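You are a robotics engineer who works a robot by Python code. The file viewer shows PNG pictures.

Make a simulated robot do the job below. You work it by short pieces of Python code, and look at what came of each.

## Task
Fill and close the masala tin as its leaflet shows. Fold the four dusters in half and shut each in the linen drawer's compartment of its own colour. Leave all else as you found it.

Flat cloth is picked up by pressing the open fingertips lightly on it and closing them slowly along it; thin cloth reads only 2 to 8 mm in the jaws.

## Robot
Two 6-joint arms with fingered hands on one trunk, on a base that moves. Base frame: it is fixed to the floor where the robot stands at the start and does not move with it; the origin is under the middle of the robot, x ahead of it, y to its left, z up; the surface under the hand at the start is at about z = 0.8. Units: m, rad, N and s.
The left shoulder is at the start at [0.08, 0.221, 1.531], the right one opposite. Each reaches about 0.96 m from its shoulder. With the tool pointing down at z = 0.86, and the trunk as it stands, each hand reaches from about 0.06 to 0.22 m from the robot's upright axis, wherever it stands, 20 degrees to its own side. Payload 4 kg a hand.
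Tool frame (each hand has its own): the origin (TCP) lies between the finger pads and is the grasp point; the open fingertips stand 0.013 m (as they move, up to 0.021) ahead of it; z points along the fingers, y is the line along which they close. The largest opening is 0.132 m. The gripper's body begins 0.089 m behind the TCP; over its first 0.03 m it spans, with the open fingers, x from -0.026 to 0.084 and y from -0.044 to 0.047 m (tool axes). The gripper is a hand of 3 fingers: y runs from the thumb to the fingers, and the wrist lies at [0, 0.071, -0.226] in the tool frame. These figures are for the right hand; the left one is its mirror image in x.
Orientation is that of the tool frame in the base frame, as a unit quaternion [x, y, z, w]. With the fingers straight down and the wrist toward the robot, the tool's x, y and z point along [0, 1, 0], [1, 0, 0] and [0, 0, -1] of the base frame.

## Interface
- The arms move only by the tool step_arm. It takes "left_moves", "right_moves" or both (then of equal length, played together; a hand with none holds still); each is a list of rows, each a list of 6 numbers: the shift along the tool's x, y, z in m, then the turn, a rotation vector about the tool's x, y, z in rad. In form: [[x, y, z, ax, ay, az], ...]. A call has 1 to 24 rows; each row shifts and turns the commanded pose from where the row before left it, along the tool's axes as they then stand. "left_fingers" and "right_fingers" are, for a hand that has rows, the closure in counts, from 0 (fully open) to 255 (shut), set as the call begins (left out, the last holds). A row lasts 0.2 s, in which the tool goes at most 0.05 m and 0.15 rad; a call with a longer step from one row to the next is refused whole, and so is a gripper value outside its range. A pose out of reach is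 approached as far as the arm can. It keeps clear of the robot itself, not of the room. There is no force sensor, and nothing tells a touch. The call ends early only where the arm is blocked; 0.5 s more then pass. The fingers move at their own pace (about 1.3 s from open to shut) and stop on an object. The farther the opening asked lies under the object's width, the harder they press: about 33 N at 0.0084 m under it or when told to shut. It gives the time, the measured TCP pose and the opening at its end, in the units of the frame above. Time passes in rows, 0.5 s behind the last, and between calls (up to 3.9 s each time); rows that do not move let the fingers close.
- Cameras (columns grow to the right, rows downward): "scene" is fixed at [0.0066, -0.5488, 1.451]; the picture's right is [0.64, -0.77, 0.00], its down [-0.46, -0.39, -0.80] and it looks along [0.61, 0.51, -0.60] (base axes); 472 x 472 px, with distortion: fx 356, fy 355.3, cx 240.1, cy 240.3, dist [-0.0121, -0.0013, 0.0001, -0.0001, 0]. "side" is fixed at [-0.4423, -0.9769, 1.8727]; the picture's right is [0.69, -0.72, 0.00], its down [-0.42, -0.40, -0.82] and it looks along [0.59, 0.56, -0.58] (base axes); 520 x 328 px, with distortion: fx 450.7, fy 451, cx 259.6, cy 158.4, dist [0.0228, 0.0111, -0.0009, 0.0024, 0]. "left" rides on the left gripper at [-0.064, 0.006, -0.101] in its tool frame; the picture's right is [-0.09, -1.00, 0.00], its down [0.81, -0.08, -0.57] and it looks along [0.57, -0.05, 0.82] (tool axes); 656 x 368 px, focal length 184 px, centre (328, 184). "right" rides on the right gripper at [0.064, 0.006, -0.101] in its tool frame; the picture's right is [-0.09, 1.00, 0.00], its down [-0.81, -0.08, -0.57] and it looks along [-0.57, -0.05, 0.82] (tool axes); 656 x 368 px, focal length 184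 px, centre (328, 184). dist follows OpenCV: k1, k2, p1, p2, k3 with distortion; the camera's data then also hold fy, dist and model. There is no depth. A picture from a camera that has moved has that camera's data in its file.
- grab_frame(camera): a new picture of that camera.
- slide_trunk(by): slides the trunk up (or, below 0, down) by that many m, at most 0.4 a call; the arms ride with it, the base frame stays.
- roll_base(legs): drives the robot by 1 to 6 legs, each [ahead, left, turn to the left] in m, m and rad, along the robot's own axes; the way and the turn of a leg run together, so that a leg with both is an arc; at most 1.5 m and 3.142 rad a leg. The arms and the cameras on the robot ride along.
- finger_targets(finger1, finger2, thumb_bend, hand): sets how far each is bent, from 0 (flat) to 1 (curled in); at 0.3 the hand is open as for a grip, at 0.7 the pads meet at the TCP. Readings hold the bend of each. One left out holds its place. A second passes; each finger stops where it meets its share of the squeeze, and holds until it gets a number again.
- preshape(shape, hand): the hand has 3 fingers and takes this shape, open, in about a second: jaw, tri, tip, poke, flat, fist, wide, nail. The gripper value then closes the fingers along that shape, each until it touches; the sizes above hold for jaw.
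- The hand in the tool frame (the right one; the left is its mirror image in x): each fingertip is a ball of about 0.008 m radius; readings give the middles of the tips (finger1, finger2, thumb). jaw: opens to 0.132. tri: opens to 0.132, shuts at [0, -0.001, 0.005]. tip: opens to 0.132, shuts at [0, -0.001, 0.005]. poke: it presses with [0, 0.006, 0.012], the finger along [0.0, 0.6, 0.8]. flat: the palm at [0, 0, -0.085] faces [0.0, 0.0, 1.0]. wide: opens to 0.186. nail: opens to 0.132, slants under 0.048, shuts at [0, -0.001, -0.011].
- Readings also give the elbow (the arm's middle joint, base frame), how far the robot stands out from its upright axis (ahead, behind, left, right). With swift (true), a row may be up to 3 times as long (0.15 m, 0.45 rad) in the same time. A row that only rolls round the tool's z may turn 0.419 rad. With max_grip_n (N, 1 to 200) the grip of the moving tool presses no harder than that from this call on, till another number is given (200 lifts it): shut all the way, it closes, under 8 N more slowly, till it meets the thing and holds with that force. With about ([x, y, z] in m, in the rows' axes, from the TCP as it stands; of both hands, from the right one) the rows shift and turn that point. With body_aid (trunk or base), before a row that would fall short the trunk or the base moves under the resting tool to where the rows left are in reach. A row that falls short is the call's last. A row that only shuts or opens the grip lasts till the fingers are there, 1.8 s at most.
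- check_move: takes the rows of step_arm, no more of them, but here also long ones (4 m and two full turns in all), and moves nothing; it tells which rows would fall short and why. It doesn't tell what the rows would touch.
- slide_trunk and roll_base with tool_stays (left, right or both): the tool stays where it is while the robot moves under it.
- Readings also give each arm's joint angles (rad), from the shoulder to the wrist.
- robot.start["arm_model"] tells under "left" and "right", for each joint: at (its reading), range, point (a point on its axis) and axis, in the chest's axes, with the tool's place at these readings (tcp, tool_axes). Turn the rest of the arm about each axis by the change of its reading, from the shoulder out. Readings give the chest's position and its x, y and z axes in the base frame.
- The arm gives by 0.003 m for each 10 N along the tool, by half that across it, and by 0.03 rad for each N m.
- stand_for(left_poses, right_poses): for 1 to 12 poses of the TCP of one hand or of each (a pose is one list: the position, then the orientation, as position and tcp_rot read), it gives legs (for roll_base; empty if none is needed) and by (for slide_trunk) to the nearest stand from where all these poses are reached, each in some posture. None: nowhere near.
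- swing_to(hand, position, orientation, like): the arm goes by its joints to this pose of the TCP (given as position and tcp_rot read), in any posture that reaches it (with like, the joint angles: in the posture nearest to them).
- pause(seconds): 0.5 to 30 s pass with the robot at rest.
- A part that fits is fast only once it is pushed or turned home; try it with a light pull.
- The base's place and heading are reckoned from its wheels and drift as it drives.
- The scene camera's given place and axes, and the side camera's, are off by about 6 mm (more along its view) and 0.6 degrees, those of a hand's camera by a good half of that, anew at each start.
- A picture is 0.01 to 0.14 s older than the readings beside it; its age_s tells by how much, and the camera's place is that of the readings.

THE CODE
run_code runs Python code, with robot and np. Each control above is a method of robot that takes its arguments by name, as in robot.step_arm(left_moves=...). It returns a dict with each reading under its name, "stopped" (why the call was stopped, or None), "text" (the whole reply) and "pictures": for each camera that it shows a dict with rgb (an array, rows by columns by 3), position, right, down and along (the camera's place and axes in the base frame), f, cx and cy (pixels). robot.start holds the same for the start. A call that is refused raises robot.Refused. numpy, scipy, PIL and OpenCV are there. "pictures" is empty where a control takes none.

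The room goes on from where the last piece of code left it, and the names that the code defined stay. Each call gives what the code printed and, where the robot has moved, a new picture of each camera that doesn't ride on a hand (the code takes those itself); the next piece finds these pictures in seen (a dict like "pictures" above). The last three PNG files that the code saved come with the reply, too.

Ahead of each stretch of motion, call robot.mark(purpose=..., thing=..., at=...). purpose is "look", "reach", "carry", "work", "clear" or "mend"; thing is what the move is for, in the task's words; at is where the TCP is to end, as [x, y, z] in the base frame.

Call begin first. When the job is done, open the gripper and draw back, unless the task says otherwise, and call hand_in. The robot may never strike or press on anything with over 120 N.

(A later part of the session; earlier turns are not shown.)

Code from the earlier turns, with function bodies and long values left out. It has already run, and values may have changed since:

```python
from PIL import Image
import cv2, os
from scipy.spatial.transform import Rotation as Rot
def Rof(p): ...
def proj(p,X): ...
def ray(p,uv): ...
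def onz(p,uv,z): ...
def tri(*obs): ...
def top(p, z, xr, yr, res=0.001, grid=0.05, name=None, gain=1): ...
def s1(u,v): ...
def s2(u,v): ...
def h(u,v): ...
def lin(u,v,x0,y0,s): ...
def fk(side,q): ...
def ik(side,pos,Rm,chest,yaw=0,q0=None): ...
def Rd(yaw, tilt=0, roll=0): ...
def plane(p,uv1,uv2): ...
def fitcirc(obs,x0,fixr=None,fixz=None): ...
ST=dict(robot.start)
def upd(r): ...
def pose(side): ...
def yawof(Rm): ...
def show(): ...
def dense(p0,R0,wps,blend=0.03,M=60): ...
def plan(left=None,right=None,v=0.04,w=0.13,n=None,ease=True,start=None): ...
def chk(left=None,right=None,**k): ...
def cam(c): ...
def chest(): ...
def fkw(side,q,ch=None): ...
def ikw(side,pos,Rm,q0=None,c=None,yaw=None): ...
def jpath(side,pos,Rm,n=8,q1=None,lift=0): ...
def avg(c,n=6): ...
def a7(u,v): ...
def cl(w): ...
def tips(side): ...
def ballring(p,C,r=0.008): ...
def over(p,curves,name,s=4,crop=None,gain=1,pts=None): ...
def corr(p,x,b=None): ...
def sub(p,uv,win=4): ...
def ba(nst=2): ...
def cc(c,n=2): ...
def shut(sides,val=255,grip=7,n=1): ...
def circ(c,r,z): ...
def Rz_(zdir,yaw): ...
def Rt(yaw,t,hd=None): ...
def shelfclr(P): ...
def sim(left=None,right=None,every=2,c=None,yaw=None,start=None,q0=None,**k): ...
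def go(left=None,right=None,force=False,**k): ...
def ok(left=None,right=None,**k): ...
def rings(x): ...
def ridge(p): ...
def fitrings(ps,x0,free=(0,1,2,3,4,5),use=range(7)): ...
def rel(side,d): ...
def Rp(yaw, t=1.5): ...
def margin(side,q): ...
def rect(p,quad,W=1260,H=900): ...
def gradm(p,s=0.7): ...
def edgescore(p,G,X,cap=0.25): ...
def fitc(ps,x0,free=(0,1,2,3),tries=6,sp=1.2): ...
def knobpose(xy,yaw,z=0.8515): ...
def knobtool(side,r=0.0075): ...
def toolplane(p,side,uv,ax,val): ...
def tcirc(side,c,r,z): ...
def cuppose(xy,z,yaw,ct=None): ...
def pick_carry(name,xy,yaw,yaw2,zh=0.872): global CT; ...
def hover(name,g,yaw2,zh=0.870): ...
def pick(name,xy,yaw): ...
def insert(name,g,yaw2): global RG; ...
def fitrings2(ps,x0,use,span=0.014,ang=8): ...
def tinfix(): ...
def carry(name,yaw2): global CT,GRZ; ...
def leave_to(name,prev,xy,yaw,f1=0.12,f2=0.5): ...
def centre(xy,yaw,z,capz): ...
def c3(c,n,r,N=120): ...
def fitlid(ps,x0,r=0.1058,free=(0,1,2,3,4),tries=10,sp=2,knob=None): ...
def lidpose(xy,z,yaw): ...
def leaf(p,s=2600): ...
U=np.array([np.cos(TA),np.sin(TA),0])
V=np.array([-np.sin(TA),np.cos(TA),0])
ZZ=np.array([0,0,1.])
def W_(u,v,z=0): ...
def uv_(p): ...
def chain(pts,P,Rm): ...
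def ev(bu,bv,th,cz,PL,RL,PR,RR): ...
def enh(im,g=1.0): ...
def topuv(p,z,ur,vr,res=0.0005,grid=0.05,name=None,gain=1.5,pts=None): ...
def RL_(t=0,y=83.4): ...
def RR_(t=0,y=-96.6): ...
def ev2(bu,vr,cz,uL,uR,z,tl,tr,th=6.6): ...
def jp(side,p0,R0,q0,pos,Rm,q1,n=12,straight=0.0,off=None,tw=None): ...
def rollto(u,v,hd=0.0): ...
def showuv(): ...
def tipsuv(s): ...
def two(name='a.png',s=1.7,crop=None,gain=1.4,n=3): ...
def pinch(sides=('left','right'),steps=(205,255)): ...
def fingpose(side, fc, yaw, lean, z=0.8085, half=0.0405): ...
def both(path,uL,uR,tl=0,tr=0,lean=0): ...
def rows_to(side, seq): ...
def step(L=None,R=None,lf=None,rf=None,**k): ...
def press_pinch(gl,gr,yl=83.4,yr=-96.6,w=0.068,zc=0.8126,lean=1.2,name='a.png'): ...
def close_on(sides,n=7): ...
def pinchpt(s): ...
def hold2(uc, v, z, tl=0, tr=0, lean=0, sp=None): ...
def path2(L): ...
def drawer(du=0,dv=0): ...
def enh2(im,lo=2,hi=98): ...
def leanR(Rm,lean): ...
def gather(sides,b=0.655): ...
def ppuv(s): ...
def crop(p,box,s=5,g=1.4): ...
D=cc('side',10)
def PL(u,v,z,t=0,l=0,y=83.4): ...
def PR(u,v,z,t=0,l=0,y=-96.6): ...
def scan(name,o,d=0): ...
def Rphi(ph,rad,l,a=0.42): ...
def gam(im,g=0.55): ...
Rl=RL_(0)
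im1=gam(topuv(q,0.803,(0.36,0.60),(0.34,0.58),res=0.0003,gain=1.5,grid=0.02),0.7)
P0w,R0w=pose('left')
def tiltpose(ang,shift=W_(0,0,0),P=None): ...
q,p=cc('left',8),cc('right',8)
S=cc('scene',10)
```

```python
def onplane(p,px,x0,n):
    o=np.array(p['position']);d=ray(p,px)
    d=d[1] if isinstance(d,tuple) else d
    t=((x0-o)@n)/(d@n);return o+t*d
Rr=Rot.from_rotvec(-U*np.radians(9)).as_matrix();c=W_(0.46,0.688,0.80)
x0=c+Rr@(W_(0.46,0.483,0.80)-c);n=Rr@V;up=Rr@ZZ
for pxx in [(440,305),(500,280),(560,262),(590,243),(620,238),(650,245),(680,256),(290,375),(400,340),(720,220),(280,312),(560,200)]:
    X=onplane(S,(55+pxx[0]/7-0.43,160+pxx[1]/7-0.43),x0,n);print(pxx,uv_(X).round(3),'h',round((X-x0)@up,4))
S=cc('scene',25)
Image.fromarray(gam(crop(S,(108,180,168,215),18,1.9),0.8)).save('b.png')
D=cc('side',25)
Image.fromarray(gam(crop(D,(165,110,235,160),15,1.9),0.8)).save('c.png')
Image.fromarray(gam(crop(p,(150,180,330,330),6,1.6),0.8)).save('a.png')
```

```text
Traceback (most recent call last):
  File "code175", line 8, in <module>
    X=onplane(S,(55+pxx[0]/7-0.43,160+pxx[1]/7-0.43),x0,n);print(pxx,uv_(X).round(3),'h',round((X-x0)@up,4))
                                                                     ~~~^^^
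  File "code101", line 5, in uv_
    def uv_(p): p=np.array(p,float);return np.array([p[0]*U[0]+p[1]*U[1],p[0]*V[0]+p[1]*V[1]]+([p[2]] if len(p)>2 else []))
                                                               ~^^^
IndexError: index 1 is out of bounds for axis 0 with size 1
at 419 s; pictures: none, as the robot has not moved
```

```python
def onplane(p,px,x0,n):
    o=np.array(p['position']);d=np.array(onz(p,px,0.8)).ravel()-o
    t=((x0-o)@n)/(d@n);return o+t*d
for pxx in [(440,305),(500,280),(560,262),(590,243),(620,238),(650,245),(680,256),(290,375),(400,340),(720,220),(280,312),(560,200)]:
    X=onplane(S,(55+pxx[0]/7-0.43,160+pxx[1]/7-0.43),x0,n);print(pxx,uv_(X).round(3),'h',round((X-x0)@up,4))
S=cc('scene',25)
Image.fromarray(gam(crop(S,(108,180,168,215),18,1.9),0.8)).save('b.png')
D=cc('side',25)
Image.fromarray(gam(crop(D,(165,110,235,160),15,1.9),0.8)).save('c.png')
Image.fromarray(gam(crop(p,(150,180,330,330),6,1.6),0.8)).save('a.png')
```

```text
(440, 305) [0.469 0.487 0.841] h 0.0087
(500, 280) [0.501 0.487 0.842] h 0.0096
(560, 262) [0.533 0.487 0.839] h 0.0071
(590, 243) [0.551 0.487 0.843] h 0.0108
(620, 238) [0.567 0.487 0.84 ] h 0.0076
(650, 245) [0.581 0.485 0.83 ] h -0.0016
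(680, 256) [0.596 0.483 0.819] h -0.0131
(290, 375) [0.391 0.486 0.835] h 0.0031
(400, 340) [0.445 0.485 0.832] h -0.0005
(720, 220) [0.622 0.485 0.829] h -0.0028
(280, 312) [0.396 0.491 0.865] h 0.0333
(560, 200) [0.541 0.491 0.869] h 0.037
at 419 s; pictures: b.png, c.png, a.png
```

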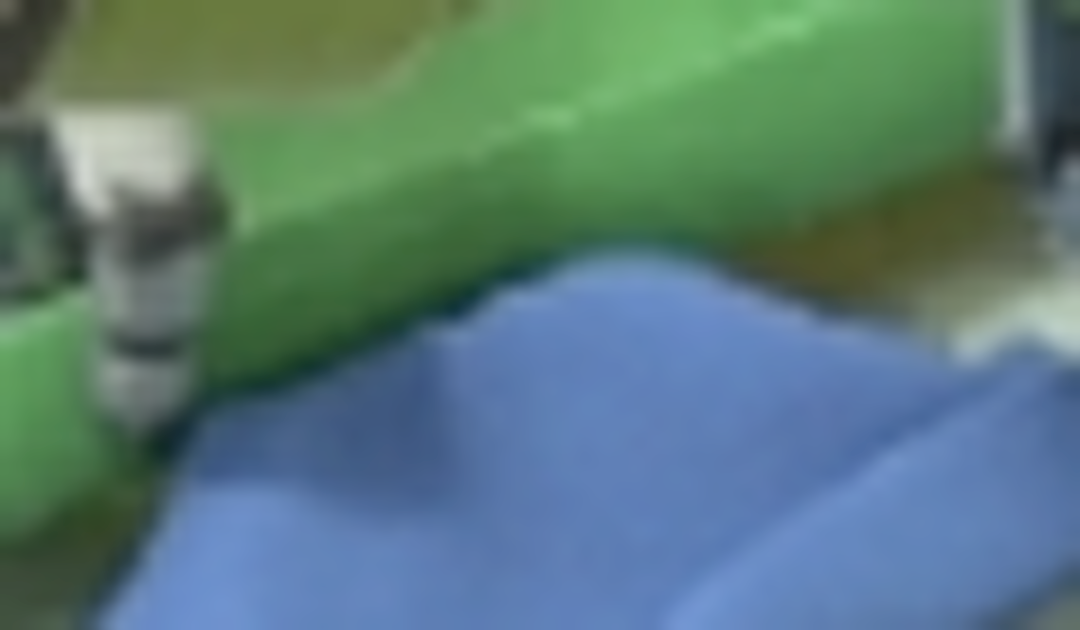

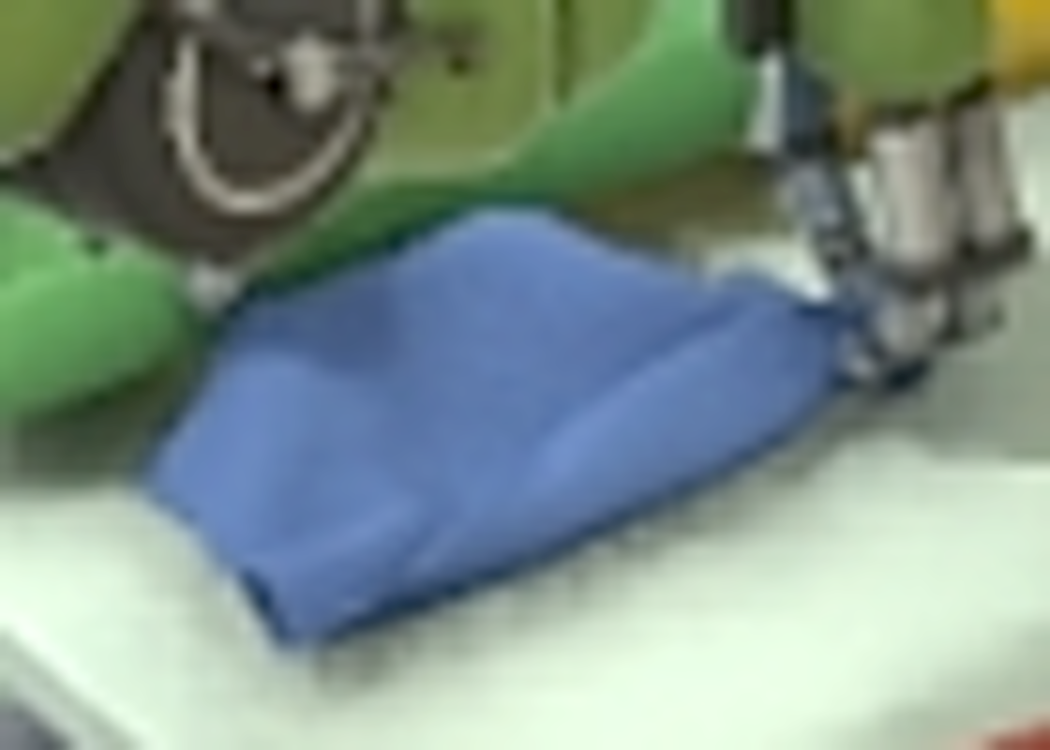

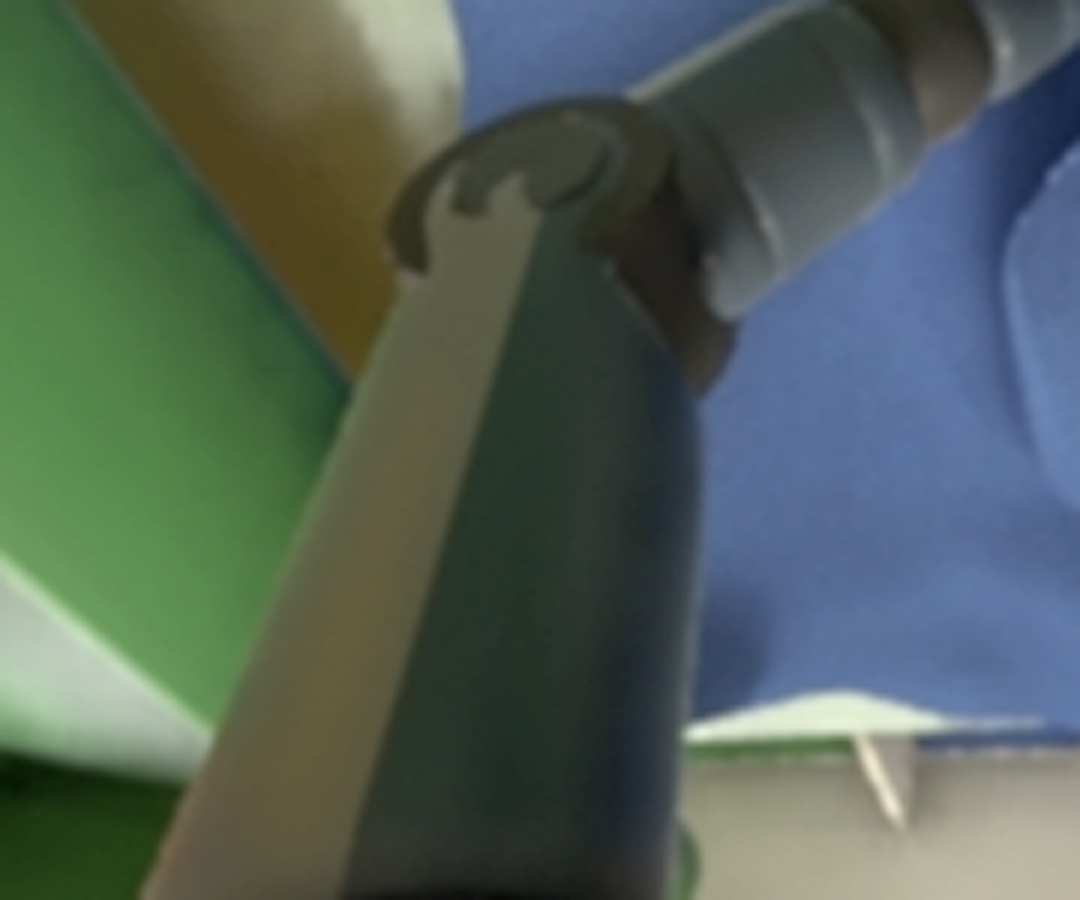

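```python
Rl0=leanR(Rd(-6.6),-6)
Lp=[tiltpose(4),tiltpose(0.2)]
print(ok(Lp,None,v=0.01))
Rr1=Rd(10.4)
Rpath=[(W_(0.62,0.378,0.835),RR_(0)),(W_(0.615,0.378,0.875),RR_(0)),(W_(0.60,0.39,0.885),Rd(-50)),(W_(0.585,0.42,0.865),Rr1)]
Lpath=[(W_(0.46,0.482,0.835),RL_(0)),(W_(0.46,0.485,0.875),RL_(0)),(W_(0.49,0.58,0.885),Rd(35)),(W_(0.515,0.645,0.865),Rl0)]
print(ok(Lpath,Rpath,v=0.03))
print(ok(Lpath+[(W_(0.515,0.66,0.8215),Rl0)]*2,Rpath+[(W_(0.585,0.425,0.813),Rr1),(W_(0.55,0.37,0.817),Rd(0))],v=0.04))
print(Rd(-6.6).round(2),uv_(Rl0[:,0]),uv_(Rl0[:,2]))
```

```text
every row is in reach
left hand would fall short: row 7, 8, 9, 10, 11, 12, 13, 14, 15, 16, 17, 18 (row 7: joint 5 at its end (1 is at the shoulder); short by 0.014 m and 0.105 rad; no clear po
left hand would fall short: row 7, 8, 9, 10, 11, 12, 13, 14, 15, 16, 17, 18 (row 7: joint 5 at its end (1 is at the shoulder); short by 0.015 m and 0.122 rad; no clear po
[[ 0.11  0.99  0.  ]
 [ 0.99 -0.11  0.  ]
 [ 0.    0.   -1.  ]] [0.     0.9945 0.1045] [-0.      0.1045 -0.9945]
at 419 s; pictures: scene, side
```

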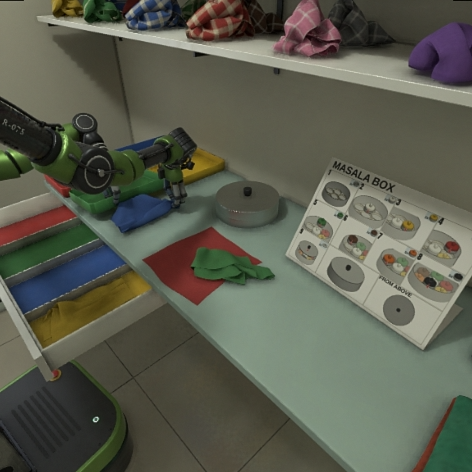

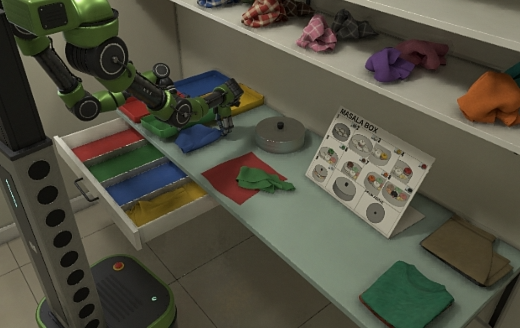

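```python
def full(left=None,right=None,**k):
    rows,_=plan(left,right,**k)
    if len(list(rows.values())[0])>24: k['n']=24;rows,_=plan(left,right,**k)
    return robot.check_move(**{s+'_moves':x for s,x in rows.items()})['text']
print(robot.start['arm_model']['left'])
for yaw,t in [(-6.6,0),(-6.6,15),(-6.6,25),(173.4,0),(173.4,-10),(173.4,10)]:
    Rm=leanR(Rt(yaw,t,-6.6),-6)
    ym=(83.4+yaw)/2
    Lpath=[(W_(0.46,0.485,0.875),RL_(0)),(W_(0.49,0.58,0.885),Rt(ym,t*0.7,-6.6)),(W_(0.515,0.645,0.865),Rm),(W_(0.515,0.66,0.8215),Rm)]
    print('L',yaw,t,ok(Lpath,None,v=0.03))
for yaw,t in [(10.4,0),(10.4,8),(-170,0),(-186.6,0)]:
    Rm=Rt(yaw,t,-6.6);ym=(-96.6+yaw)/2
    Rpath=[(W_(0.615,0.378,0.875),RR_(0)),(W_(0.60,0.39,0.885),Rt(ym,t*0.7,-6.6)),(W_(0.585,0.42,0.865),Rm),(W_(0.585,0.425,0.813),Rm),(W_(0.55,0.37,0.817),Rm)]
    print('R',yaw,t,full(None,Rpath,v=0.03)[:300])
```

```text
{'at': [0.71244, 0.55711, 0.0, 0.9259, -0.47962, -1.99962, -0.79814], 'range': [[-1.8675, 1.8675], [-1.15192, 2.16421], [0.0, 0.0], [0.03491, 2.56563], [-2.86234, 2.86234], [-2.00713, 2.00713], [-3.00197, 3.00197]], 'point': [[0.075, 0.2182, 0.1043], [0.0753, 0.2184, 0.0007], [0.1207, 0.2574, -0.0946], [0.2507, 0.3696, -0.2967], [0.3308, 0.4387, -0.3438], [0.5062, 0.5902, -0.3634], [0.4614, 0.5904, -0.4172]], 'axis': [[-0.003, -0.0016, 1.0], [0.6537, -0.7567, 0.0008], [0.0, 0.0, 0.0], [0.6537, -0.7567, 0.0008], [-0.7541, -0.6514, 0.0843], [0.5508, -0.697, -0.4591], [0.6389, -0.0019, 0.7693]], 'slides': [False, False, False, False, False, False, False], 'tcp': [0.4366, 0.5908, -0.5893], 'tool_axes': [[0.0001, 1.0, 0.0023], [1.0, -0.0001, 0.005], [0.005, 0.0023, -1.0]]}
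L -6.6 0 left hand would fall short: row 5, 6, 7, 8, 9, 10, 11, 12, 13, 14, 15 (row 5: joint 5 at its end (1 is at the shoulder); short by 0.003 m and 0.017 rad; no clear posture 
L -6.6 15 left hand would fall short: row 6, 7, 8, 9, 10, 11, 12, 13, 14, 15 (row 6: joint 5 at its end (1 is at the shoulder); short by 0.009 m and 0.07 rad; the last pose is in r
L -6.6 25 left hand would fall short: row 7, 8, 9, 10, 11, 12, 13, 14, 15 (row 7: joint 5 at its end (1 is at the shoulder); short by 0.004 m and 0.035 rad; another posture of the 
L 173.4 0 every row is in reach
L 173.4 -10 every row is in reach
L 173.4 10 every row is in reach
R 10.4 0 right hand would fall short: row 14, 15, 16, 17, 18, 19, 20, 21, 22 (row 14: the arm is stretched; short by 0.004 m and 0.087 rad; another posture of the arm reaches the last pose; with body_aid the robot looks for a place from which the rows are in reach)
right fingertips at the last pose, as now b
R 10.4 8 right hand would fall short: row 18, 19, 21, 22 (row 18: the arm is stretched; short by 0.005 m and 0.0 rad; the last pose is in reach with the trunk moved by 0.05 m; with body_aid the robot looks for a place from which the rows are in reach)
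right fingertips at the last pose, as now bent (base fram
R -170 0 right hand would fall short: row 11, 12 (row 11: joint 6 at its end (1 is at the shoulder); short by 0.008 m and 0.122 rad; another posture of the arm reaches the last pose; with body_aid the robot looks for a place from which the rows are in reach)
right fingertips at the last pose, as now bent (ba
R -186.6 0 right hand would fall short: row 11, 12, 13, 14, 15 (row 11: joint 6 at its end (1 is at the shoulder); short by 0.007 m and 0.122 rad; another posture of the arm reaches the last pose; with body_aid the robot looks for a place from which the rows are in reach)
right fingertips at the last pose, as
at 419 s; pictures: scene, side
```

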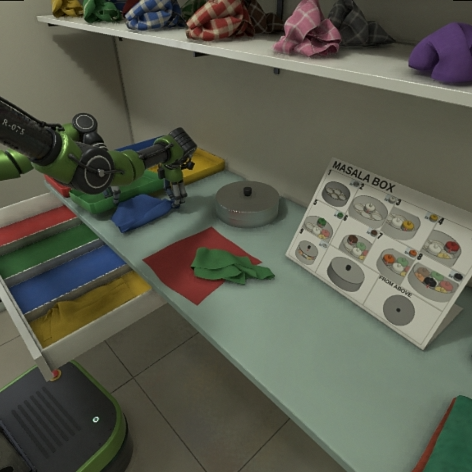

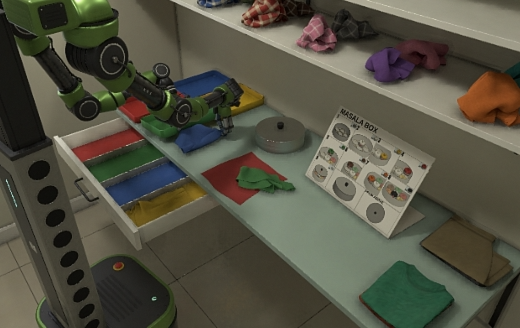

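```python
for yaw in (-150,-156,-162):
    Rm=Rd(yaw);ym=(-96.6+yaw)/2
    Rpath=[(W_(0.615,0.378,0.865),RR_(0)),(W_(0.60,0.39,0.872),Rd(ym)),(W_(0.585,0.42,0.855),Rm),(W_(0.585,0.425,0.813),Rm),(W_(0.555,0.41,0.817),Rm),(W_(0.555,0.35,0.817),Rm)]
    print('R',yaw,full(None,Rpath,v=0.03)[:200])
print(yawof(Rd(-156)),uv_(Rd(-156)[:,0]),uv_(Rd(-156)[:,1]))
```

```text
R -150 every row is in reach
right fingertips at the last pose, as now bent (base frame): [[0.591, 0.27, 0.814], [0.578, 0.29, 0.812], [0.594, 0.286, 0.815]]
R -156 right hand would fall short: row 11 (row 11: joint 6 at its end (1 is at the shoulder); short by 0.011 m and 0.035 rad; another posture of the arm reaches the last pose; with body_aid the robot looks 
R -162 right hand would fall short: row 10, 11 (row 10: joint 6 at its end (1 is at the shoulder); short by 0.006 m and 0.087 rad; no clear posture reaches the last pose from here; it does with the base 0.07
-156.0 [ 0.509  -0.8607  0.    ] [-0.8607 -0.509   0.    ]
at 419 s; pictures: scene, side
```

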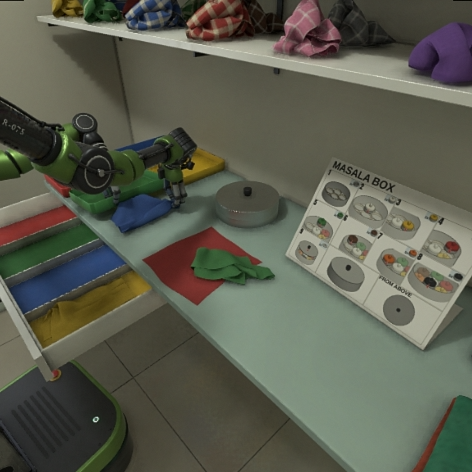

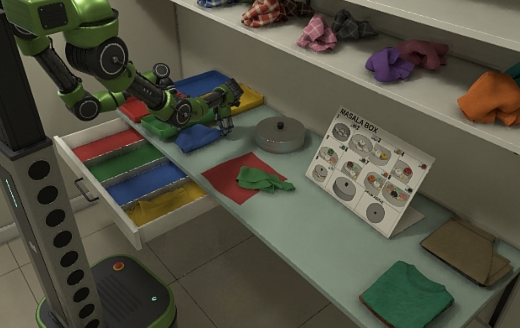

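```python
robot.mark(purpose='mend',thing='green tray',at=[float(x) for x in tiltpose(0)[0]])
go([tiltpose(4),tiltpose(0.1)],None,v=0.009)
RlB=leanR(Rd(173.4),-6);Rr1=Rd(-148)
Lpath=[(W_(0.46,0.482,0.829),RL_(0)),(W_(0.46,0.482,0.836),RL_(0)),(W_(0.46,0.487,0.872),RL_(0)),(W_(0.465,0.57,0.882),Rd(128)),(W_(0.47,0.64,0.868),RlB)]
Rpath=[(W_(0.6215,0.3805,0.832),RR_(0)),(W_(0.6215,0.3805,0.838),RR_(0)),(W_(0.617,0.382,0.866),RR_(0)),(W_(0.60,0.395,0.872),Rd(-122)),(W_(0.582,0.42,0.858),Rr1)]
print(ok(Lpath,Rpath,v=0.02))
robot.mark(purpose='mend',thing='green tray and blue duster',at=[float(x) for x in Rpath[-1][0]])
go(Lpath,Rpath,lf=cl(0.022),rf=cl(0.068),v=0.02)
showuv()
q,p=two('a.png',s=1.7,gain=1.6)
im1=topuv(q,0.84,(0.36,0.68),(0.56,0.76),res=0.0004,gain=1.6,grid=0.02)
im2=gam(topuv(p,0.808,(0.36,0.68),(0.32,0.52),res=0.0004,gain=1.2,grid=0.02),0.75)
Image.fromarray(np.hstack([im1,im2])).save('b.png')
```

```text
left 5 rows; at [0.5132 0.424  0.827 ] err mm [ 1.  -1.9 -0.3] deg 0.4 w 0.0005
every row is in reach
left 16 rows; at [0.5405 0.583  0.867 ] err mm [ 0.1  1.3 -1. ] deg 0.3 w 0.0222
right 16 rows; at [0.6272 0.3515 0.8581] err mm [0.8 1.2 0.1] deg 0.2 w 0.0685
left uv [0.4699 0.6413 0.867 ] yaw 173.2 z [ 0.01  0.1  -0.99] w 0.0222 q [-0.02  0.09  1.76  0.02 -1.14  2.96]
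right uv [0.5826 0.4213 0.8581] yaw -148.2 z [ 0.  0. -1.] w 0.0685 q [-0.34  0.41  1.3   0.13 -1.01  2.94]
at 425 s; pictures: scene, side, a.png, b.png
```

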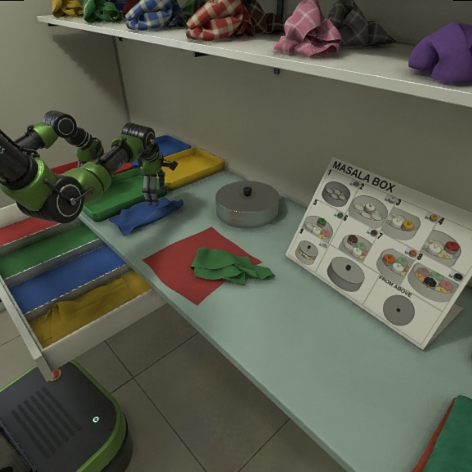

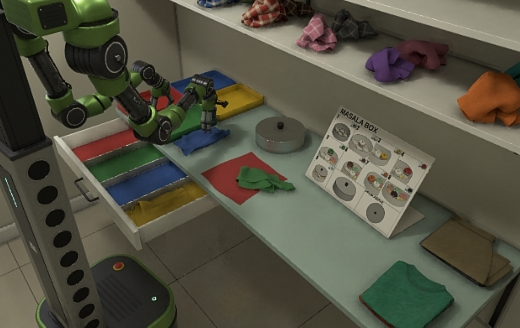

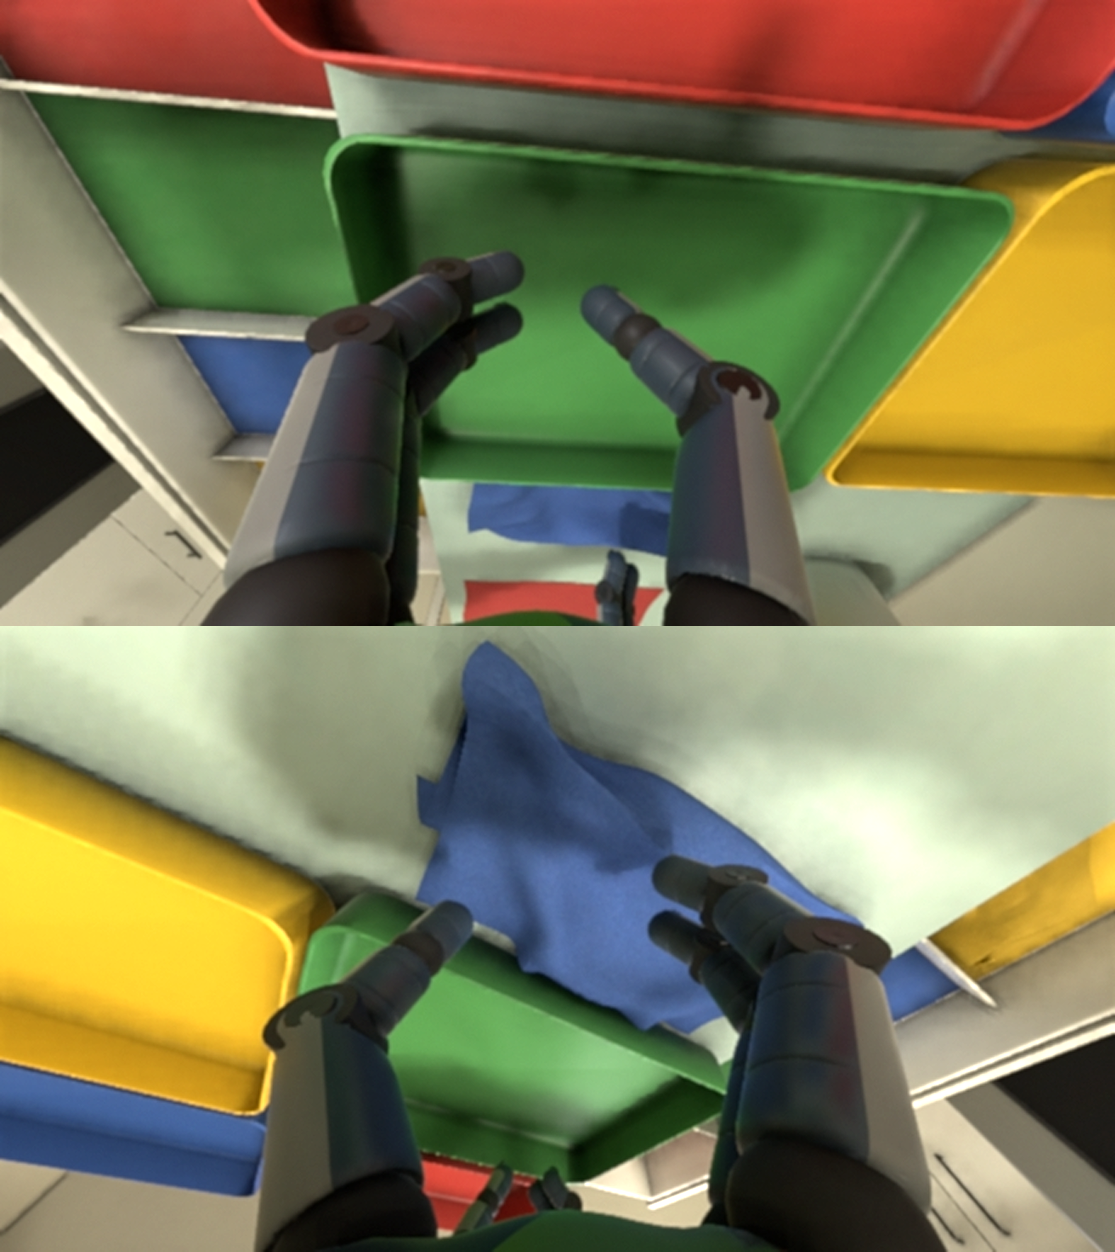

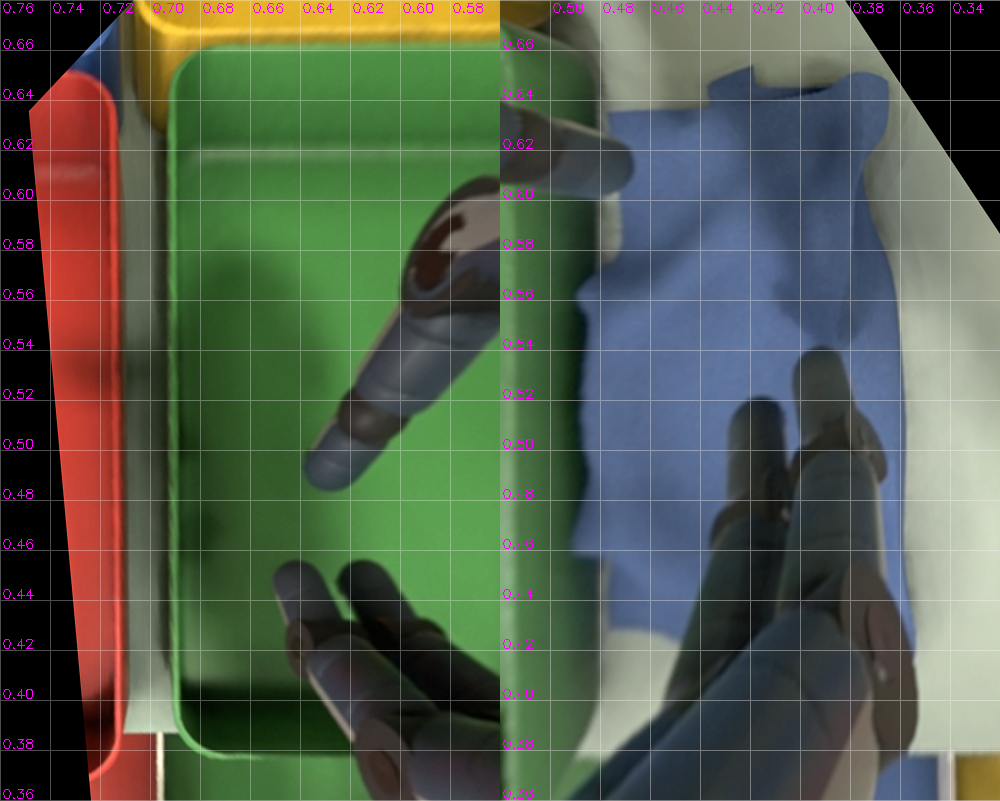

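```python
p=cc('right',20);q=cc('left',12)
Image.fromarray(gam(crop(p,(280,170,420,260),9,1.8),0.7)).save('a.png')
# view on the wall plane
us=np.arange(0.62,0.42,-0.0002);zs=np.arange(0.845,0.785,-0.0002);Uu,Zz=np.meshgrid(us,zs)
X=Uu.reshape(-1,1)*U+0.4825*V+Zz.reshape(-1,1)*ZZ;uv=proj(p,X).astype(np.float32)
im=cv2.remap(p['rgb'],uv[:,0].reshape(Uu.shape),uv[:,1].reshape(Uu.shape),cv2.INTER_CUBIC);im=gam(np.clip(im*1.8,0,255).astype(np.uint8),0.7)
for z in(0.80,0.81,0.82,0.84): cv2.putText(im,'-%.2f'%z,(0,int((0.845-z)/0.0002)+4),0,0.5,(255,0,255),1)
for u in np.arange(0.44,0.62,0.02): cv2.putText(im,'|%.2f'%u,(int((0.62-u)/0.0002),15),0,0.5,(255,0,255),1)
Image.fromarray(im).save('b.png')
Image.fromarray(gam(crop(q,(240,240,420,330),7,1.8),0.7)).save('c.png')
```

```text
at 425 s; pictures: a.png, b.png, c.png
```

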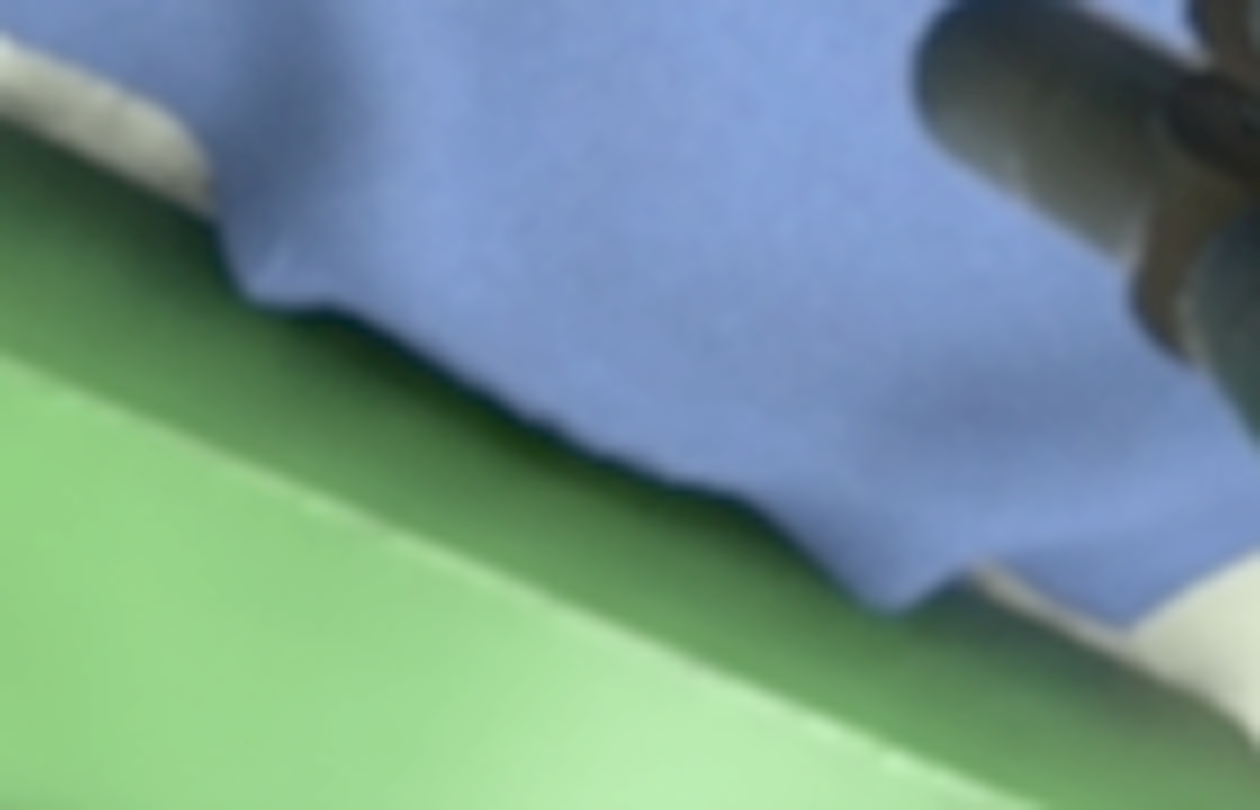

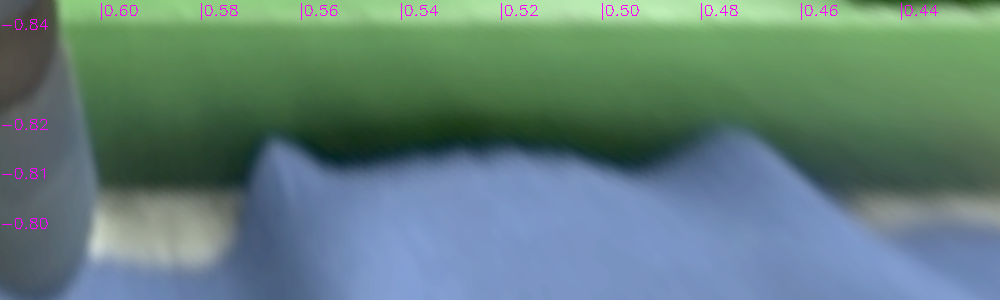

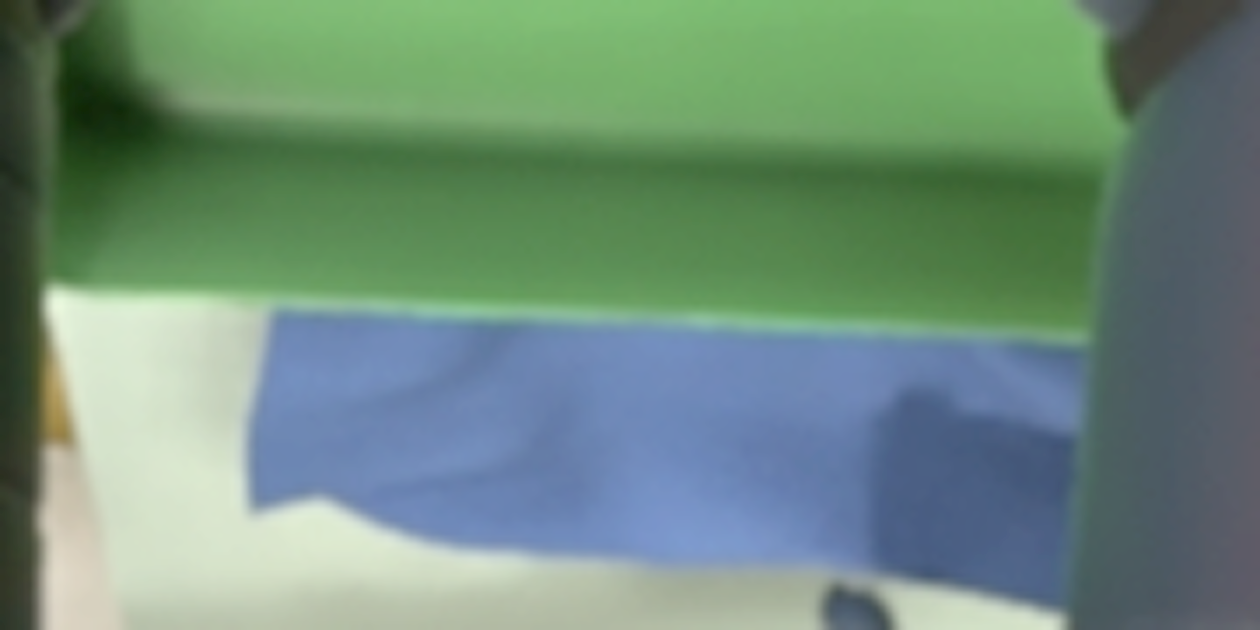

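```python
RlB=leanR(Rd(171),-6);Rr1=Rd(-149)
Lpath=[(W_(0.465,0.655,0.842),RlB),(W_(0.462,0.664,0.8225),RlB)]
Rpath=[(W_(0.58,0.423,0.832),Rr1),(W_(0.58,0.423,0.8145),Rr1)]
robot.mark(purpose='mend',thing='blue duster',at=[float(x) for x in Rpath[-1][0]])
go(Lpath,Rpath,lf=255,rf=cl(0.068),v=0.014)
print(tipsuv('right').round(4),tipsuv('left').round(4))
gather(['right'])
close_on(['right'],n=4)
q,p=two('a.png',s=1.7,gain=1.5)
```

```text
left 6 rows; at [0.5349 0.6055 0.8231] err mm [-0.4 -1.   0.6] deg 0.4 w 0.0
right 6 rows; at [0.6252 0.3533 0.8161] err mm [ 0.4 -0.2  1.6] deg 0.5 w 0.0686
[[0.5545 0.3876 0.8112]
 [0.5392 0.4057 0.8115]
 [0.6147 0.4488 0.8123]] [[0.4635 0.6756 0.8222]
 [0.4624 0.651  0.8199]
 [0.4573 0.6628 0.8238]]
right t 427.4 [0.64, 0.61, 0.65] z 0.8172 [[0.012, 0.0168, 0.0053], [-0.0116, 0.023, 0.0065], [-0.0004, -0.018, 0.0051]]
right t 428.9 w 0.0049 z 0.8152 [[0.012, 0.0119, 0.0049], [-0.0129, 0.0163, 0.0037], [-0.0003, -0.0025, 0.0018]]
at 429 s; pictures: scene, side, a.png
```

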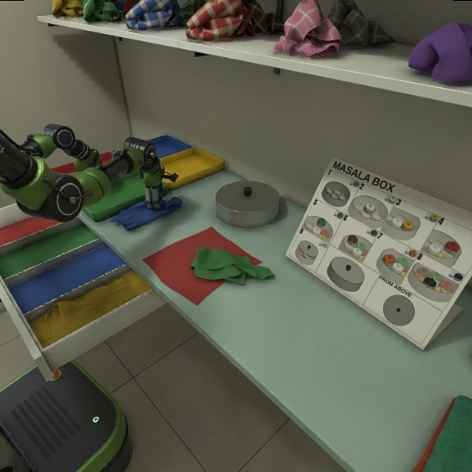

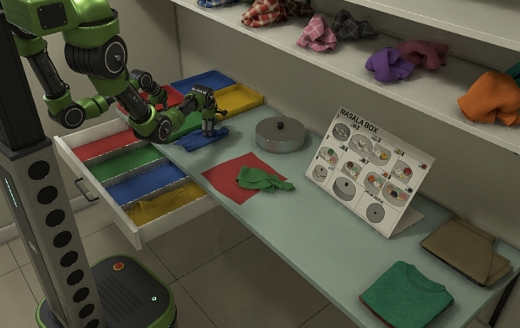

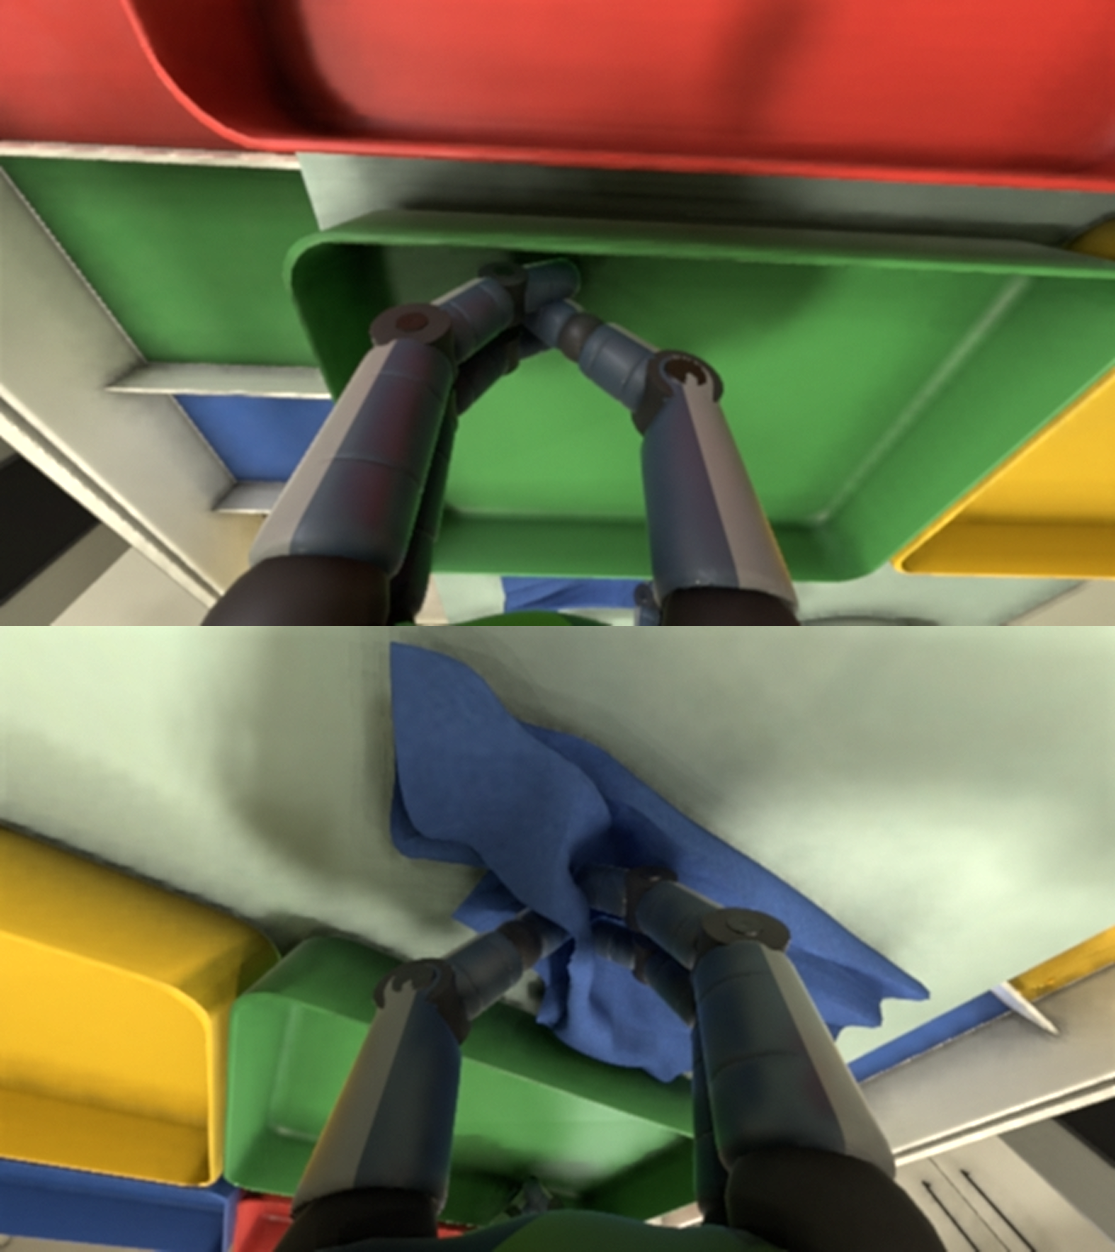

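```python
showuv();print(ppuv('right'),tipsuv('left').round(4).tolist())
Rr2=Rd(-158)
Rpath=[(W_(0.574,0.421,0.820),Rd(-152)),(W_(0.558,0.412,0.820),Rr2),(W_(0.558,0.398,0.820),Rr2)]
print(ok(None,Rpath,v=0.008))
print(ok(None,Rpath+[(W_(0.568,0.35,0.820),Rr2)],v=0.012))
Lref=pose('left')[0].copy()
```

```text
left uv [0.462  0.6629 0.8232] yaw 171.1 z [ 0.01  0.1  -0.99] w 0.0 q [ 0.04  0.07  1.66  0.09 -1.03  2.84]
right uv [0.5803 0.4226 0.8152] yaw -149.0 z [-0. -0. -1.] w 0.0049 q [-0.35  0.42  1.16  0.12 -0.89  2.95]
[0.5757 0.419  0.8118] [[0.4648, 0.6749, 0.8226], [0.4626, 0.6509, 0.82], [0.4583, 0.6637, 0.824]]
right hand would fall short: row 3, 4 (row 3: joint 6 at its end (1 is at the shoulder); short by 0.008 m and 0.052 rad; no clear posture reaches the last pose from here;
right hand would fall short: row 2, 3 (row 2: joint 6 at its end (1 is at the shoulder); short by 0.008 m and 0.052 rad; another posture of the arm reaches the last pose;
at 429 s; pictures: scene, side
```

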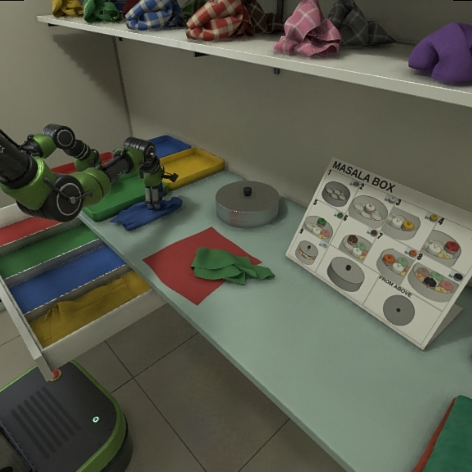

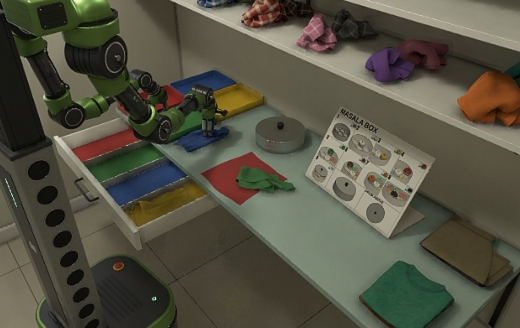

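```python
Rr2=Rd(-147)
Rpath=[(W_(0.575,0.418,0.819),Rd(-148)),(W_(0.569,0.406,0.819),Rr2),(W_(0.573,0.393,0.819),Rr2)]
print(ok(None,Rpath,v=0.007))
robot.mark(purpose='mend',thing='blue duster',at=[float(x) for x in Rpath[-1][0]])
go(None,Rpath,v=0.007)
showuv();print(ppuv('right'),'left defl mm',(uv_(pose('left')[0]-Lref)*1000).round(1),ST['right_fingertips'])
q,p=two('a.png',s=1.7,gain=1.5)
Image.fromarray(gam(crop(p,(260,130,460,290),6,1.8),0.7)).save('b.png')
```

```text
every row is in reach
right 7 rows; at [0.6136 0.326  0.8176] err mm [-0.8  1.5 -1.4] deg 0.4 w 0.0046
left uv [0.4623 0.6629 0.8232] yaw 171.3 z [ 0.01  0.11 -0.99] w 0.0 q [ 0.04  0.07  1.66  0.09 -1.03  2.84]
right uv [0.5721 0.3944 0.8176] yaw -146.7 z [ 0.01  0.   -1.  ] w 0.0046 q [-0.3   0.34  1.27  0.19 -0.94  2.84]
[0.5675 0.3906 0.8141] left defl mm [0.3 0.  0. ] [[0.0123, 0.0124, 0.0049], [-0.0129, 0.0163, 0.0037], [-0.0003, -0.0025, 0.0018]]
at 432 s; pictures: scene, side, a.png, b.png
```

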